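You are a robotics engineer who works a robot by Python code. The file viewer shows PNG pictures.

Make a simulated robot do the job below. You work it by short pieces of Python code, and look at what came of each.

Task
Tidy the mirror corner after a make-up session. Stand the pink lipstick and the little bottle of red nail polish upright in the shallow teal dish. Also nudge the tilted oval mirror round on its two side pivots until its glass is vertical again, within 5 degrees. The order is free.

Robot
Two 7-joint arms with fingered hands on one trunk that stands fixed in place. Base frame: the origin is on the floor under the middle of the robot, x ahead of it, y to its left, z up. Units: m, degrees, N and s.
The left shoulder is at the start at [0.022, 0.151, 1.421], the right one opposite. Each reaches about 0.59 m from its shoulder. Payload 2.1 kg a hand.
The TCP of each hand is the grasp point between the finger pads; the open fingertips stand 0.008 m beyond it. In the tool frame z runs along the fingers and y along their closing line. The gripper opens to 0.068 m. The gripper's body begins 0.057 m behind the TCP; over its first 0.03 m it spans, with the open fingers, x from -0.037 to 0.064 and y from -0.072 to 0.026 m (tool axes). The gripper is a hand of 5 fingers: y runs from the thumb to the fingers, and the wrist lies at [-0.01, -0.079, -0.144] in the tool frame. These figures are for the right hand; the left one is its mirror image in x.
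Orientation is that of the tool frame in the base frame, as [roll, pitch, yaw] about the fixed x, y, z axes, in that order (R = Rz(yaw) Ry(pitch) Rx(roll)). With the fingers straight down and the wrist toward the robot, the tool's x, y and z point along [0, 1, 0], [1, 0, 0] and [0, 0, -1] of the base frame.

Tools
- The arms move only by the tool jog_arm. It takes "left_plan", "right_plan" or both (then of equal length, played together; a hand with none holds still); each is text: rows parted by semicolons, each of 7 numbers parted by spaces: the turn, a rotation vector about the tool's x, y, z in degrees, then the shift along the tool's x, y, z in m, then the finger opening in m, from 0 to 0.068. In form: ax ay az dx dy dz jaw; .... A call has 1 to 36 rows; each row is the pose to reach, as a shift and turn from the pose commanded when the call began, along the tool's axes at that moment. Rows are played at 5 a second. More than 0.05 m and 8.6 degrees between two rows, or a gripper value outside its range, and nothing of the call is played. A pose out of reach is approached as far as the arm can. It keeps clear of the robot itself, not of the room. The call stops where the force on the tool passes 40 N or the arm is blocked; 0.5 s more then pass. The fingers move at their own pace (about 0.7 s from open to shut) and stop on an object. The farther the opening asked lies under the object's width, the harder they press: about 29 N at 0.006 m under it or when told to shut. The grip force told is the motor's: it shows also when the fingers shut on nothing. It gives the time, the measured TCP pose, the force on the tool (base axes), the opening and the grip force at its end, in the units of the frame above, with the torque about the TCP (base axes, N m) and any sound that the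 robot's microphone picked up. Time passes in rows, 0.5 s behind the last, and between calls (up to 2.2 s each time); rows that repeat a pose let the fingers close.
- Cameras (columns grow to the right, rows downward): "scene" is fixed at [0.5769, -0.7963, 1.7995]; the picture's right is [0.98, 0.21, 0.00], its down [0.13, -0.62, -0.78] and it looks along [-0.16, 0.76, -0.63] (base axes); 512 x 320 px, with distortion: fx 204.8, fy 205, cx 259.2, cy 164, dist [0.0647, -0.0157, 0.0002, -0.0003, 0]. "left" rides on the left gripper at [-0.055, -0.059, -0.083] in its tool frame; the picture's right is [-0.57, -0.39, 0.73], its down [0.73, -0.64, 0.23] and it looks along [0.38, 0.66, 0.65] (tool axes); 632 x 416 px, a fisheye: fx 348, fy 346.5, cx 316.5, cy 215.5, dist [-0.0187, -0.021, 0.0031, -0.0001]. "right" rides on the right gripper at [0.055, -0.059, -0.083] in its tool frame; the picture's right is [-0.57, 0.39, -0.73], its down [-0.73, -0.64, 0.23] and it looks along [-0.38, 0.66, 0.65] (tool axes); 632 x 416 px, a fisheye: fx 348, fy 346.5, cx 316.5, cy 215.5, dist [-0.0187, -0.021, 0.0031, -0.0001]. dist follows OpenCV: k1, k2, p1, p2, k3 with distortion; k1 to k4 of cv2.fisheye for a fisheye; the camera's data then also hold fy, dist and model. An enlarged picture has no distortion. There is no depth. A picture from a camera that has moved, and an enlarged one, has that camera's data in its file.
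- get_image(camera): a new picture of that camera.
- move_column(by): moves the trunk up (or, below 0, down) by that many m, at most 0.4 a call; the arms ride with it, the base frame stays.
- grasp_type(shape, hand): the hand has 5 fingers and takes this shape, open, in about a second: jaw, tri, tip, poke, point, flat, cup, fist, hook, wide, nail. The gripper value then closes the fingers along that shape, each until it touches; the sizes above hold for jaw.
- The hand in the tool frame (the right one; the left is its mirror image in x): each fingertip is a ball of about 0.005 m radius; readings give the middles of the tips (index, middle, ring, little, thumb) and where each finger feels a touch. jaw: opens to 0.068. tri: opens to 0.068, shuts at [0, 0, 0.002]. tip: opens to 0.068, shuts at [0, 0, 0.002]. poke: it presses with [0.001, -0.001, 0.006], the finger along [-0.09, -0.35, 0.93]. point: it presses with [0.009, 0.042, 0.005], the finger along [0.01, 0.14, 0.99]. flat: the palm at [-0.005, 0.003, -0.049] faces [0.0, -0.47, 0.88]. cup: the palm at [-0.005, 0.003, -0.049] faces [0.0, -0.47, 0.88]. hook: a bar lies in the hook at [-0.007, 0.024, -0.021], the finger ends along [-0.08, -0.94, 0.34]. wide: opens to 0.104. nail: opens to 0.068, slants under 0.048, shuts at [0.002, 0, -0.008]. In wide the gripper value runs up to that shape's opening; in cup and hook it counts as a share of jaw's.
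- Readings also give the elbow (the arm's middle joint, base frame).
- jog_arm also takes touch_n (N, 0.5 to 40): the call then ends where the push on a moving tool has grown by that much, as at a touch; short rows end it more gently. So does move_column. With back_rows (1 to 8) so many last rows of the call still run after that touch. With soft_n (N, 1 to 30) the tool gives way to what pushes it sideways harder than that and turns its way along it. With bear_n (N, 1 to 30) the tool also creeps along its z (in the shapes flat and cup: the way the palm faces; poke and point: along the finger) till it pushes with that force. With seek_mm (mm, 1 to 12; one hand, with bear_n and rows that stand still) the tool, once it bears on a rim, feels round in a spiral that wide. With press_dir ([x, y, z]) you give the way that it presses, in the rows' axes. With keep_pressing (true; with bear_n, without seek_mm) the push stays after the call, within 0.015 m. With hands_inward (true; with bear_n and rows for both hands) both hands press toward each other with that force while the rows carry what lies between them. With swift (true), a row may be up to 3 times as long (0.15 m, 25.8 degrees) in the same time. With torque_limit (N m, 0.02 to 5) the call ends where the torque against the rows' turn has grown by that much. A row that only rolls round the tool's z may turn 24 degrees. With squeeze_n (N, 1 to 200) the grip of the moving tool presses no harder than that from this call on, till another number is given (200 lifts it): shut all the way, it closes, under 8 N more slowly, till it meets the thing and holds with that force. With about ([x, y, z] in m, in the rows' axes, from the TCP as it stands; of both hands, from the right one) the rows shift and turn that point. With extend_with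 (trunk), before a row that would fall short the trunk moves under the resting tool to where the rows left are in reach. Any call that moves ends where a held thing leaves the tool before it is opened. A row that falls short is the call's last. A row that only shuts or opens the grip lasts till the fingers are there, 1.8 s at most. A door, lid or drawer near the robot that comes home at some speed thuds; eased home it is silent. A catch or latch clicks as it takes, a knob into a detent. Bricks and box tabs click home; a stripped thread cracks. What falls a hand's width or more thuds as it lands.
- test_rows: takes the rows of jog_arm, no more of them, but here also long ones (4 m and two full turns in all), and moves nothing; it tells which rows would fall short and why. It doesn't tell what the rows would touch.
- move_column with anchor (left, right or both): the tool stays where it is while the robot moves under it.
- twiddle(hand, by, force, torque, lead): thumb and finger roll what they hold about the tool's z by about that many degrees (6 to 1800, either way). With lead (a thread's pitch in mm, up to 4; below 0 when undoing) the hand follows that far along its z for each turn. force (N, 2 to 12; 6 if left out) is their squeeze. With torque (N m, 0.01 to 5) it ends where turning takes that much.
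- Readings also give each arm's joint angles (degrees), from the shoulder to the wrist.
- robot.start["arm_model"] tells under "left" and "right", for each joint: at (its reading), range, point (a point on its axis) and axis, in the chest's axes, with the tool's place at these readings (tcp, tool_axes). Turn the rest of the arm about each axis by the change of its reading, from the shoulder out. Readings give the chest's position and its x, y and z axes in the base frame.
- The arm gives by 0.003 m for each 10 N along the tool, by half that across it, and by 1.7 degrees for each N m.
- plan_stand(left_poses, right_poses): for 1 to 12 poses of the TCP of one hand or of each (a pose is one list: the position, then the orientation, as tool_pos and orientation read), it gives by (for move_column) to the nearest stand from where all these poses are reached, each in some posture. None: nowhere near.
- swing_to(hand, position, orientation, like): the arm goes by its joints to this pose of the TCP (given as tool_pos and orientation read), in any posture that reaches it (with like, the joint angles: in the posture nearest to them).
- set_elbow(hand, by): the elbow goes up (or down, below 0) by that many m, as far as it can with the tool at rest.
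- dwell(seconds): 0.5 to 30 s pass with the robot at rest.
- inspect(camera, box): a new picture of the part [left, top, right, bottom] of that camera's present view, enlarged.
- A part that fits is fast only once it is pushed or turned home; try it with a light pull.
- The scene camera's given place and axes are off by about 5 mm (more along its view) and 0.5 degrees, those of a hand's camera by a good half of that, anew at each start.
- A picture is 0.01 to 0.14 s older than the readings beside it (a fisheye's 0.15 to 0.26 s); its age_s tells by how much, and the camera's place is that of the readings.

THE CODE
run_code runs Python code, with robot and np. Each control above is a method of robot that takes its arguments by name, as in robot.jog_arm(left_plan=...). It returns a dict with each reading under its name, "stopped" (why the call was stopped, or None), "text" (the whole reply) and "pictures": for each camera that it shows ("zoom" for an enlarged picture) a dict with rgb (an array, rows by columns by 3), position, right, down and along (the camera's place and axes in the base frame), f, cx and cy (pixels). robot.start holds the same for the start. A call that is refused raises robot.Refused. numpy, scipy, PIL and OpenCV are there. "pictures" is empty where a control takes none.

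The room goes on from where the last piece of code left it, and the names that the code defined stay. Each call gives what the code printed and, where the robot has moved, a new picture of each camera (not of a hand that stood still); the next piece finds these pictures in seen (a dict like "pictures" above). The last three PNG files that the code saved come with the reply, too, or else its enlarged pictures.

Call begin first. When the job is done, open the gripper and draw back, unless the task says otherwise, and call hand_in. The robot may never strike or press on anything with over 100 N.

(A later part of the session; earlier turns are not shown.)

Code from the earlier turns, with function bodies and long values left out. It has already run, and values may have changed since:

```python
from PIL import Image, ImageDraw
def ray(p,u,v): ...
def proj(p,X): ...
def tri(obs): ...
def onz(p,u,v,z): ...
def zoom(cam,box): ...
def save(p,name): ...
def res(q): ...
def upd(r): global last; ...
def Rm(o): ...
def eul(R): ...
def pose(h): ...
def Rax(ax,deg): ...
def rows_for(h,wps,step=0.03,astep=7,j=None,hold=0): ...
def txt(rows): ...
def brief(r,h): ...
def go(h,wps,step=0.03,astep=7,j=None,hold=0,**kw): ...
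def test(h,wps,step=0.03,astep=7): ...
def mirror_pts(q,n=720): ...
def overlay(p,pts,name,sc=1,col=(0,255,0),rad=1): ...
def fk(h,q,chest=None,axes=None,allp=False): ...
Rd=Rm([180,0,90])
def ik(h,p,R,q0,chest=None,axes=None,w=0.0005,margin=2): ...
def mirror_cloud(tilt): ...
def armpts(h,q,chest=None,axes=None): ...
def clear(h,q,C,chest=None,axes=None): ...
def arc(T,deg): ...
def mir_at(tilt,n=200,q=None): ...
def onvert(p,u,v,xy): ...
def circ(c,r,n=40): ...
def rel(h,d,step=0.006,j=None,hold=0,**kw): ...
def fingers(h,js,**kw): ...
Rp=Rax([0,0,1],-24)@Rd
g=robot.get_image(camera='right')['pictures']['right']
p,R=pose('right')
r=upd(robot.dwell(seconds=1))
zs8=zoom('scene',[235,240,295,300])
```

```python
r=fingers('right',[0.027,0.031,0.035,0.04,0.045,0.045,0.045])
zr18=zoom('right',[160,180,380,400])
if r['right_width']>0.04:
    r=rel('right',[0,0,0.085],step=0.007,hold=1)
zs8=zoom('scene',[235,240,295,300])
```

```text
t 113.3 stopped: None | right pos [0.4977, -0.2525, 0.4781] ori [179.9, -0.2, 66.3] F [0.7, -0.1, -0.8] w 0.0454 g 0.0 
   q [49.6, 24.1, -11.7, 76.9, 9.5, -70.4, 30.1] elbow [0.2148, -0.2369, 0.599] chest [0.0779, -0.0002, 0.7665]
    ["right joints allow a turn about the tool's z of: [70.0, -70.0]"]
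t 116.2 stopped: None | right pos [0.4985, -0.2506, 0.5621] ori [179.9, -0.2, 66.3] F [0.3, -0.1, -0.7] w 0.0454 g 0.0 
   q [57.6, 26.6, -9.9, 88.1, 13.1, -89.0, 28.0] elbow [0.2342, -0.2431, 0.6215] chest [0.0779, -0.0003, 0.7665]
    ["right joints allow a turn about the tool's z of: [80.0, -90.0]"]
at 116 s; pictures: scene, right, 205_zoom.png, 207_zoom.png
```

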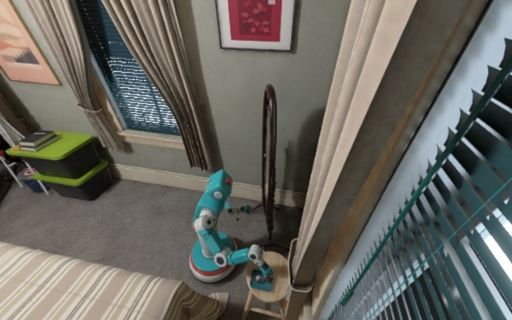

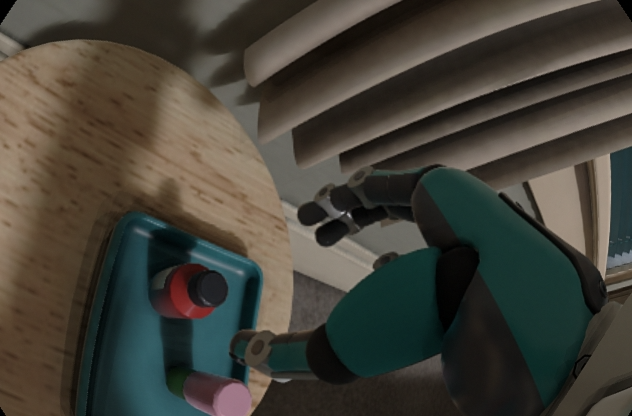

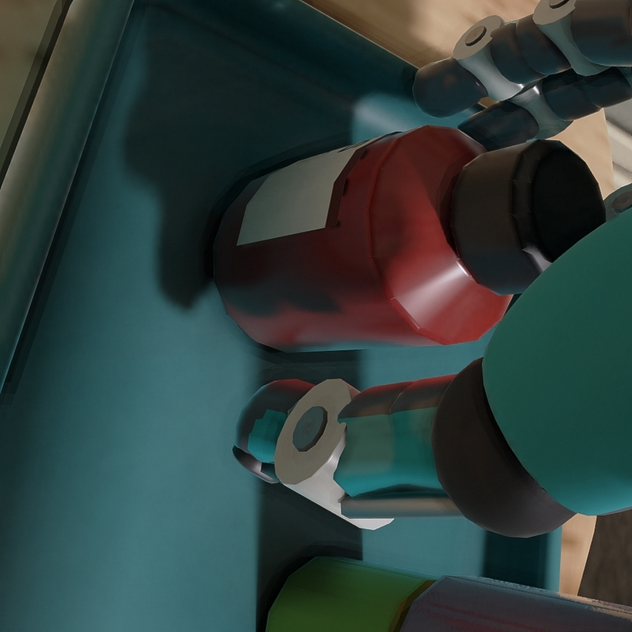

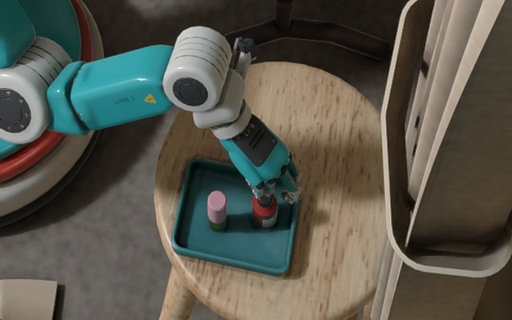

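```python
r=upd(robot.move_column(by=0.16));brief(r,'right');brief(r,'left')
p,R=pose('right')
r=go('right',[([0.37,-0.2,0.73],Rax([0,1,0],-5)@Rd)],step=0.02,astep=4,j=0.068)
p,R=pose('left')
r=go('left',[(p+[-0.035,0,0],R)],step=0.012,j=0.068,hold=4)
r=upd(robot.dwell(seconds=4))
zs5=zoom('scene',[225,75,325,175]);zs6=zoom('scene',[225,150,325,300])
ims=[]
for z in (zs5,zs6):
    im=overlay(z,mir_at(0,150),None,2);d=ImageDraw.Draw(im)
    for tl in (5,-5):
        for u,v in proj(z,mir_at(tl,150)): d.ellipse([2*u,2*v,2*u+2,2*v+2],fill=(255,255,0))
    ims.append(np.array(im))
save(np.vstack(ims),'a.png')
save(zoom('scene',[240,242,295,297]),'b.png')
g=robot.get_image(camera='right')['pictures']['right'];c=proj(g,[0.475,-0.26,0.47])[0];print(c)
save(zoom('right',[c[0]-70,min(c[1]-70,276),c[0]+70,min(c[1]+70,416)]),'c.png')
```

```text
t 118.7 stopped: None | right pos [0.4995, -0.2511, 0.7229] ori [180.0, -0.3, 65.8] F [-0.3, -0.1, 0.1] w 0.0454 g 0.0 
   q [56.6, 19.3, -6.5, 73.3, 6.2, -83.1, 22.1] elbow [0.2291, -0.2198, 0.7976] chest [0.0462, 0.0, 0.9262]
t 118.7 stopped: None | left pos [0.2941, 0.1991, 0.6538] ori [122.2, -0.2, 107.6] F [0.3, -0.3, -0.2] w 0.0 g 7.7 
   q [-22.4, 31.5, -23.5, 115.2, -98.6, -55.9, 115.8] elbow [-0.0257, 0.2544, 0.7508] chest [0.0462, 0.0, 0.9262]
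t 120.7 stopped: None | right pos [0.3689, -0.1989, 0.7297] ori [174.9, 0.3, 90.4] F [-0.6, 0.5, 0.1] w 0.0646 g 0.0 
   q [21.9, 26.3, 3.1, 129.1, 24.0, -95.4, 13.6] elbow [0.125, -0.2516, 0.7352] chest [0.0465, 0.0007, 0.9264]
    ["right joints allow a turn about the tool's z of: [110.0, -210.0]"]
t 122.2 stopped: None | left pos [0.2583, 0.1978, 0.6542] ori [122.2, -0.2, 107.6] F [0.2, -0.5, 0.2] w 0.0651 g 0.1 
   q [-30.1, 33.7, -24.5, 117.8, -103.6, -60.9, 119.8] elbow [-0.0424, 0.259, 0.7649] chest [0.0462, 0.0008, 0.9264]
    ["left joints allow a turn about the tool's z of: [140.0, -80.0]"]
[193.6359 281.8865]
at 126 s; pictures: scene, right, left, a.png, b.png, c.png
```

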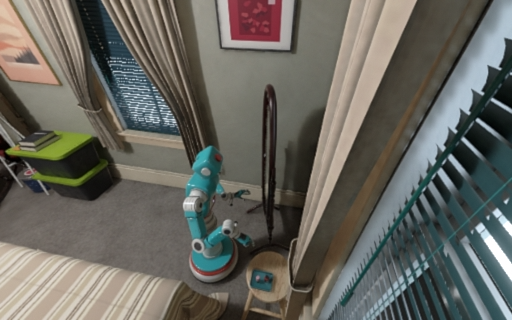

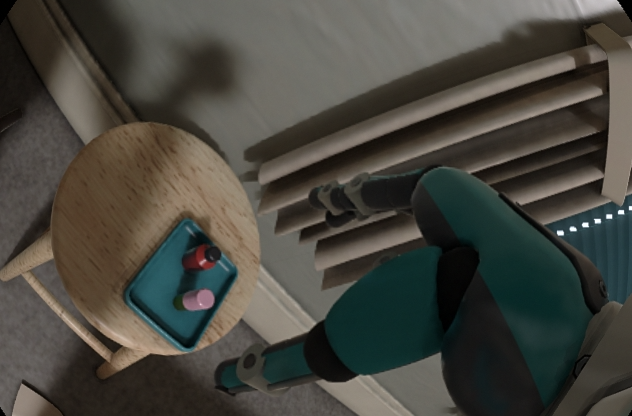

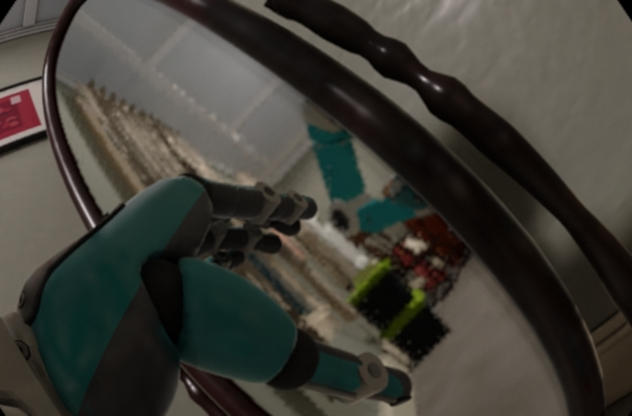

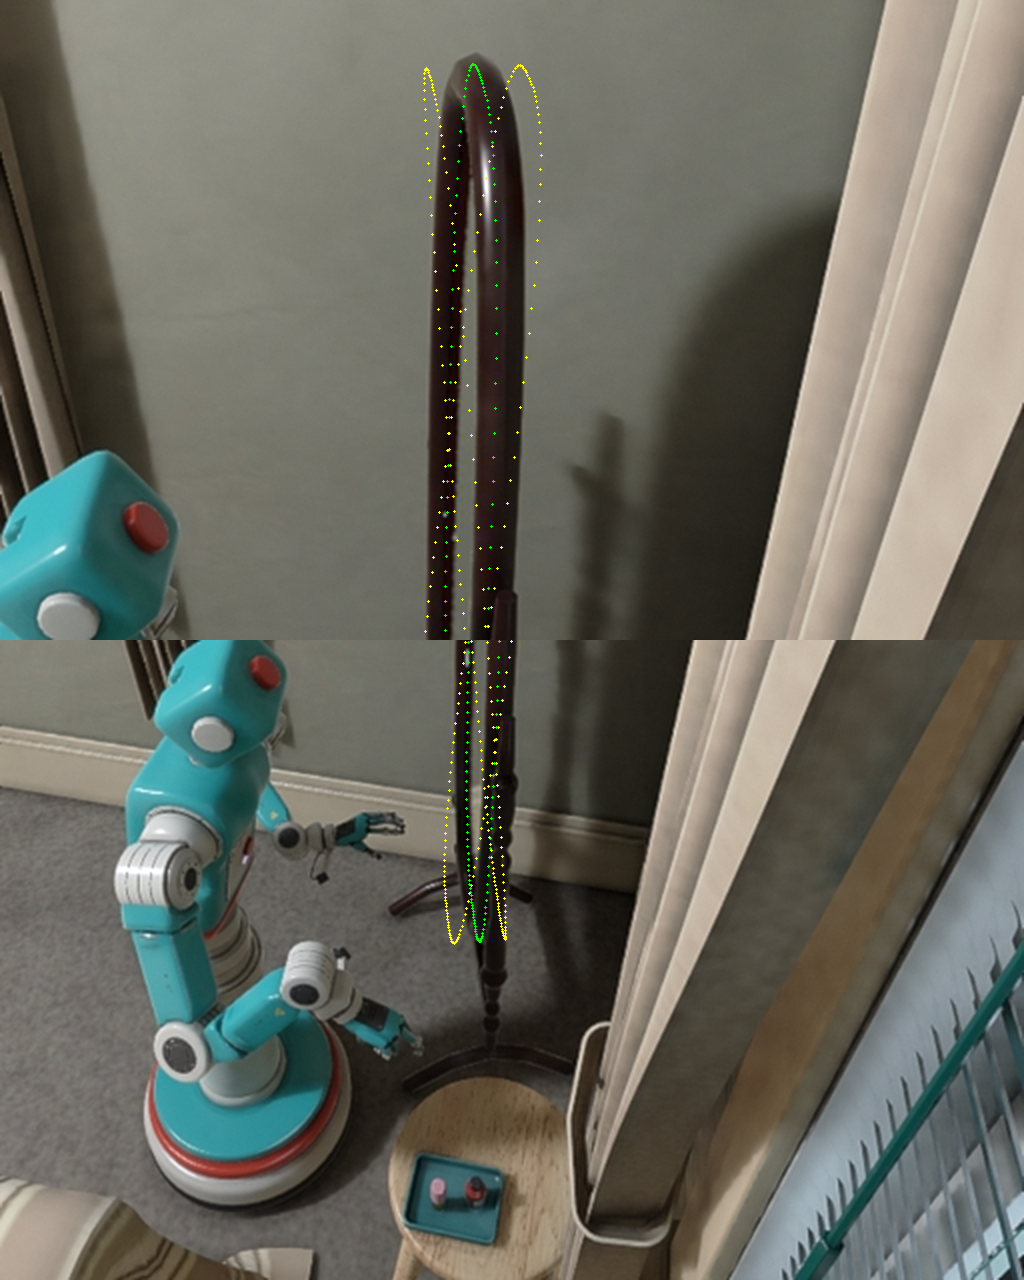

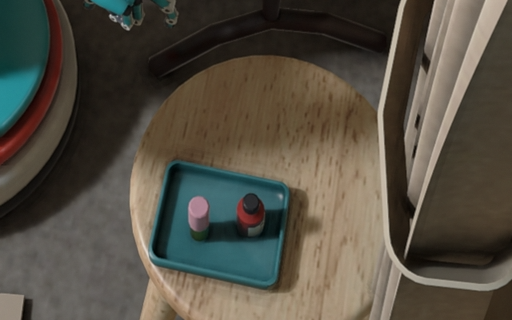

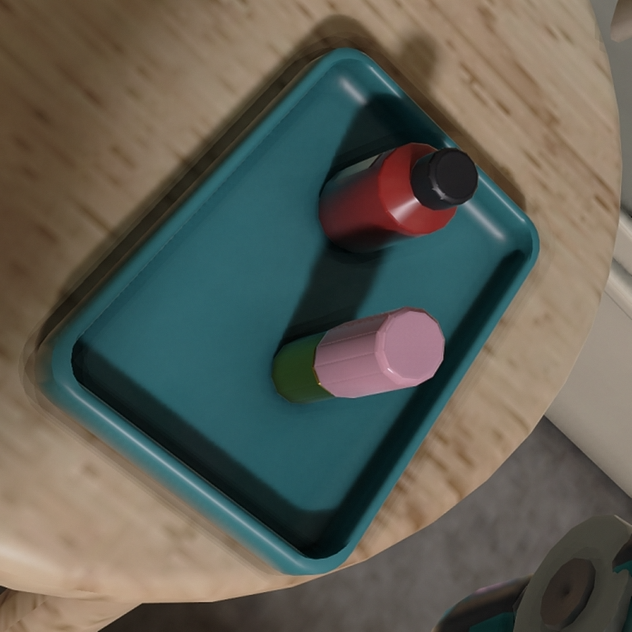

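Request:
hand_in()

```text
Handed in.
```

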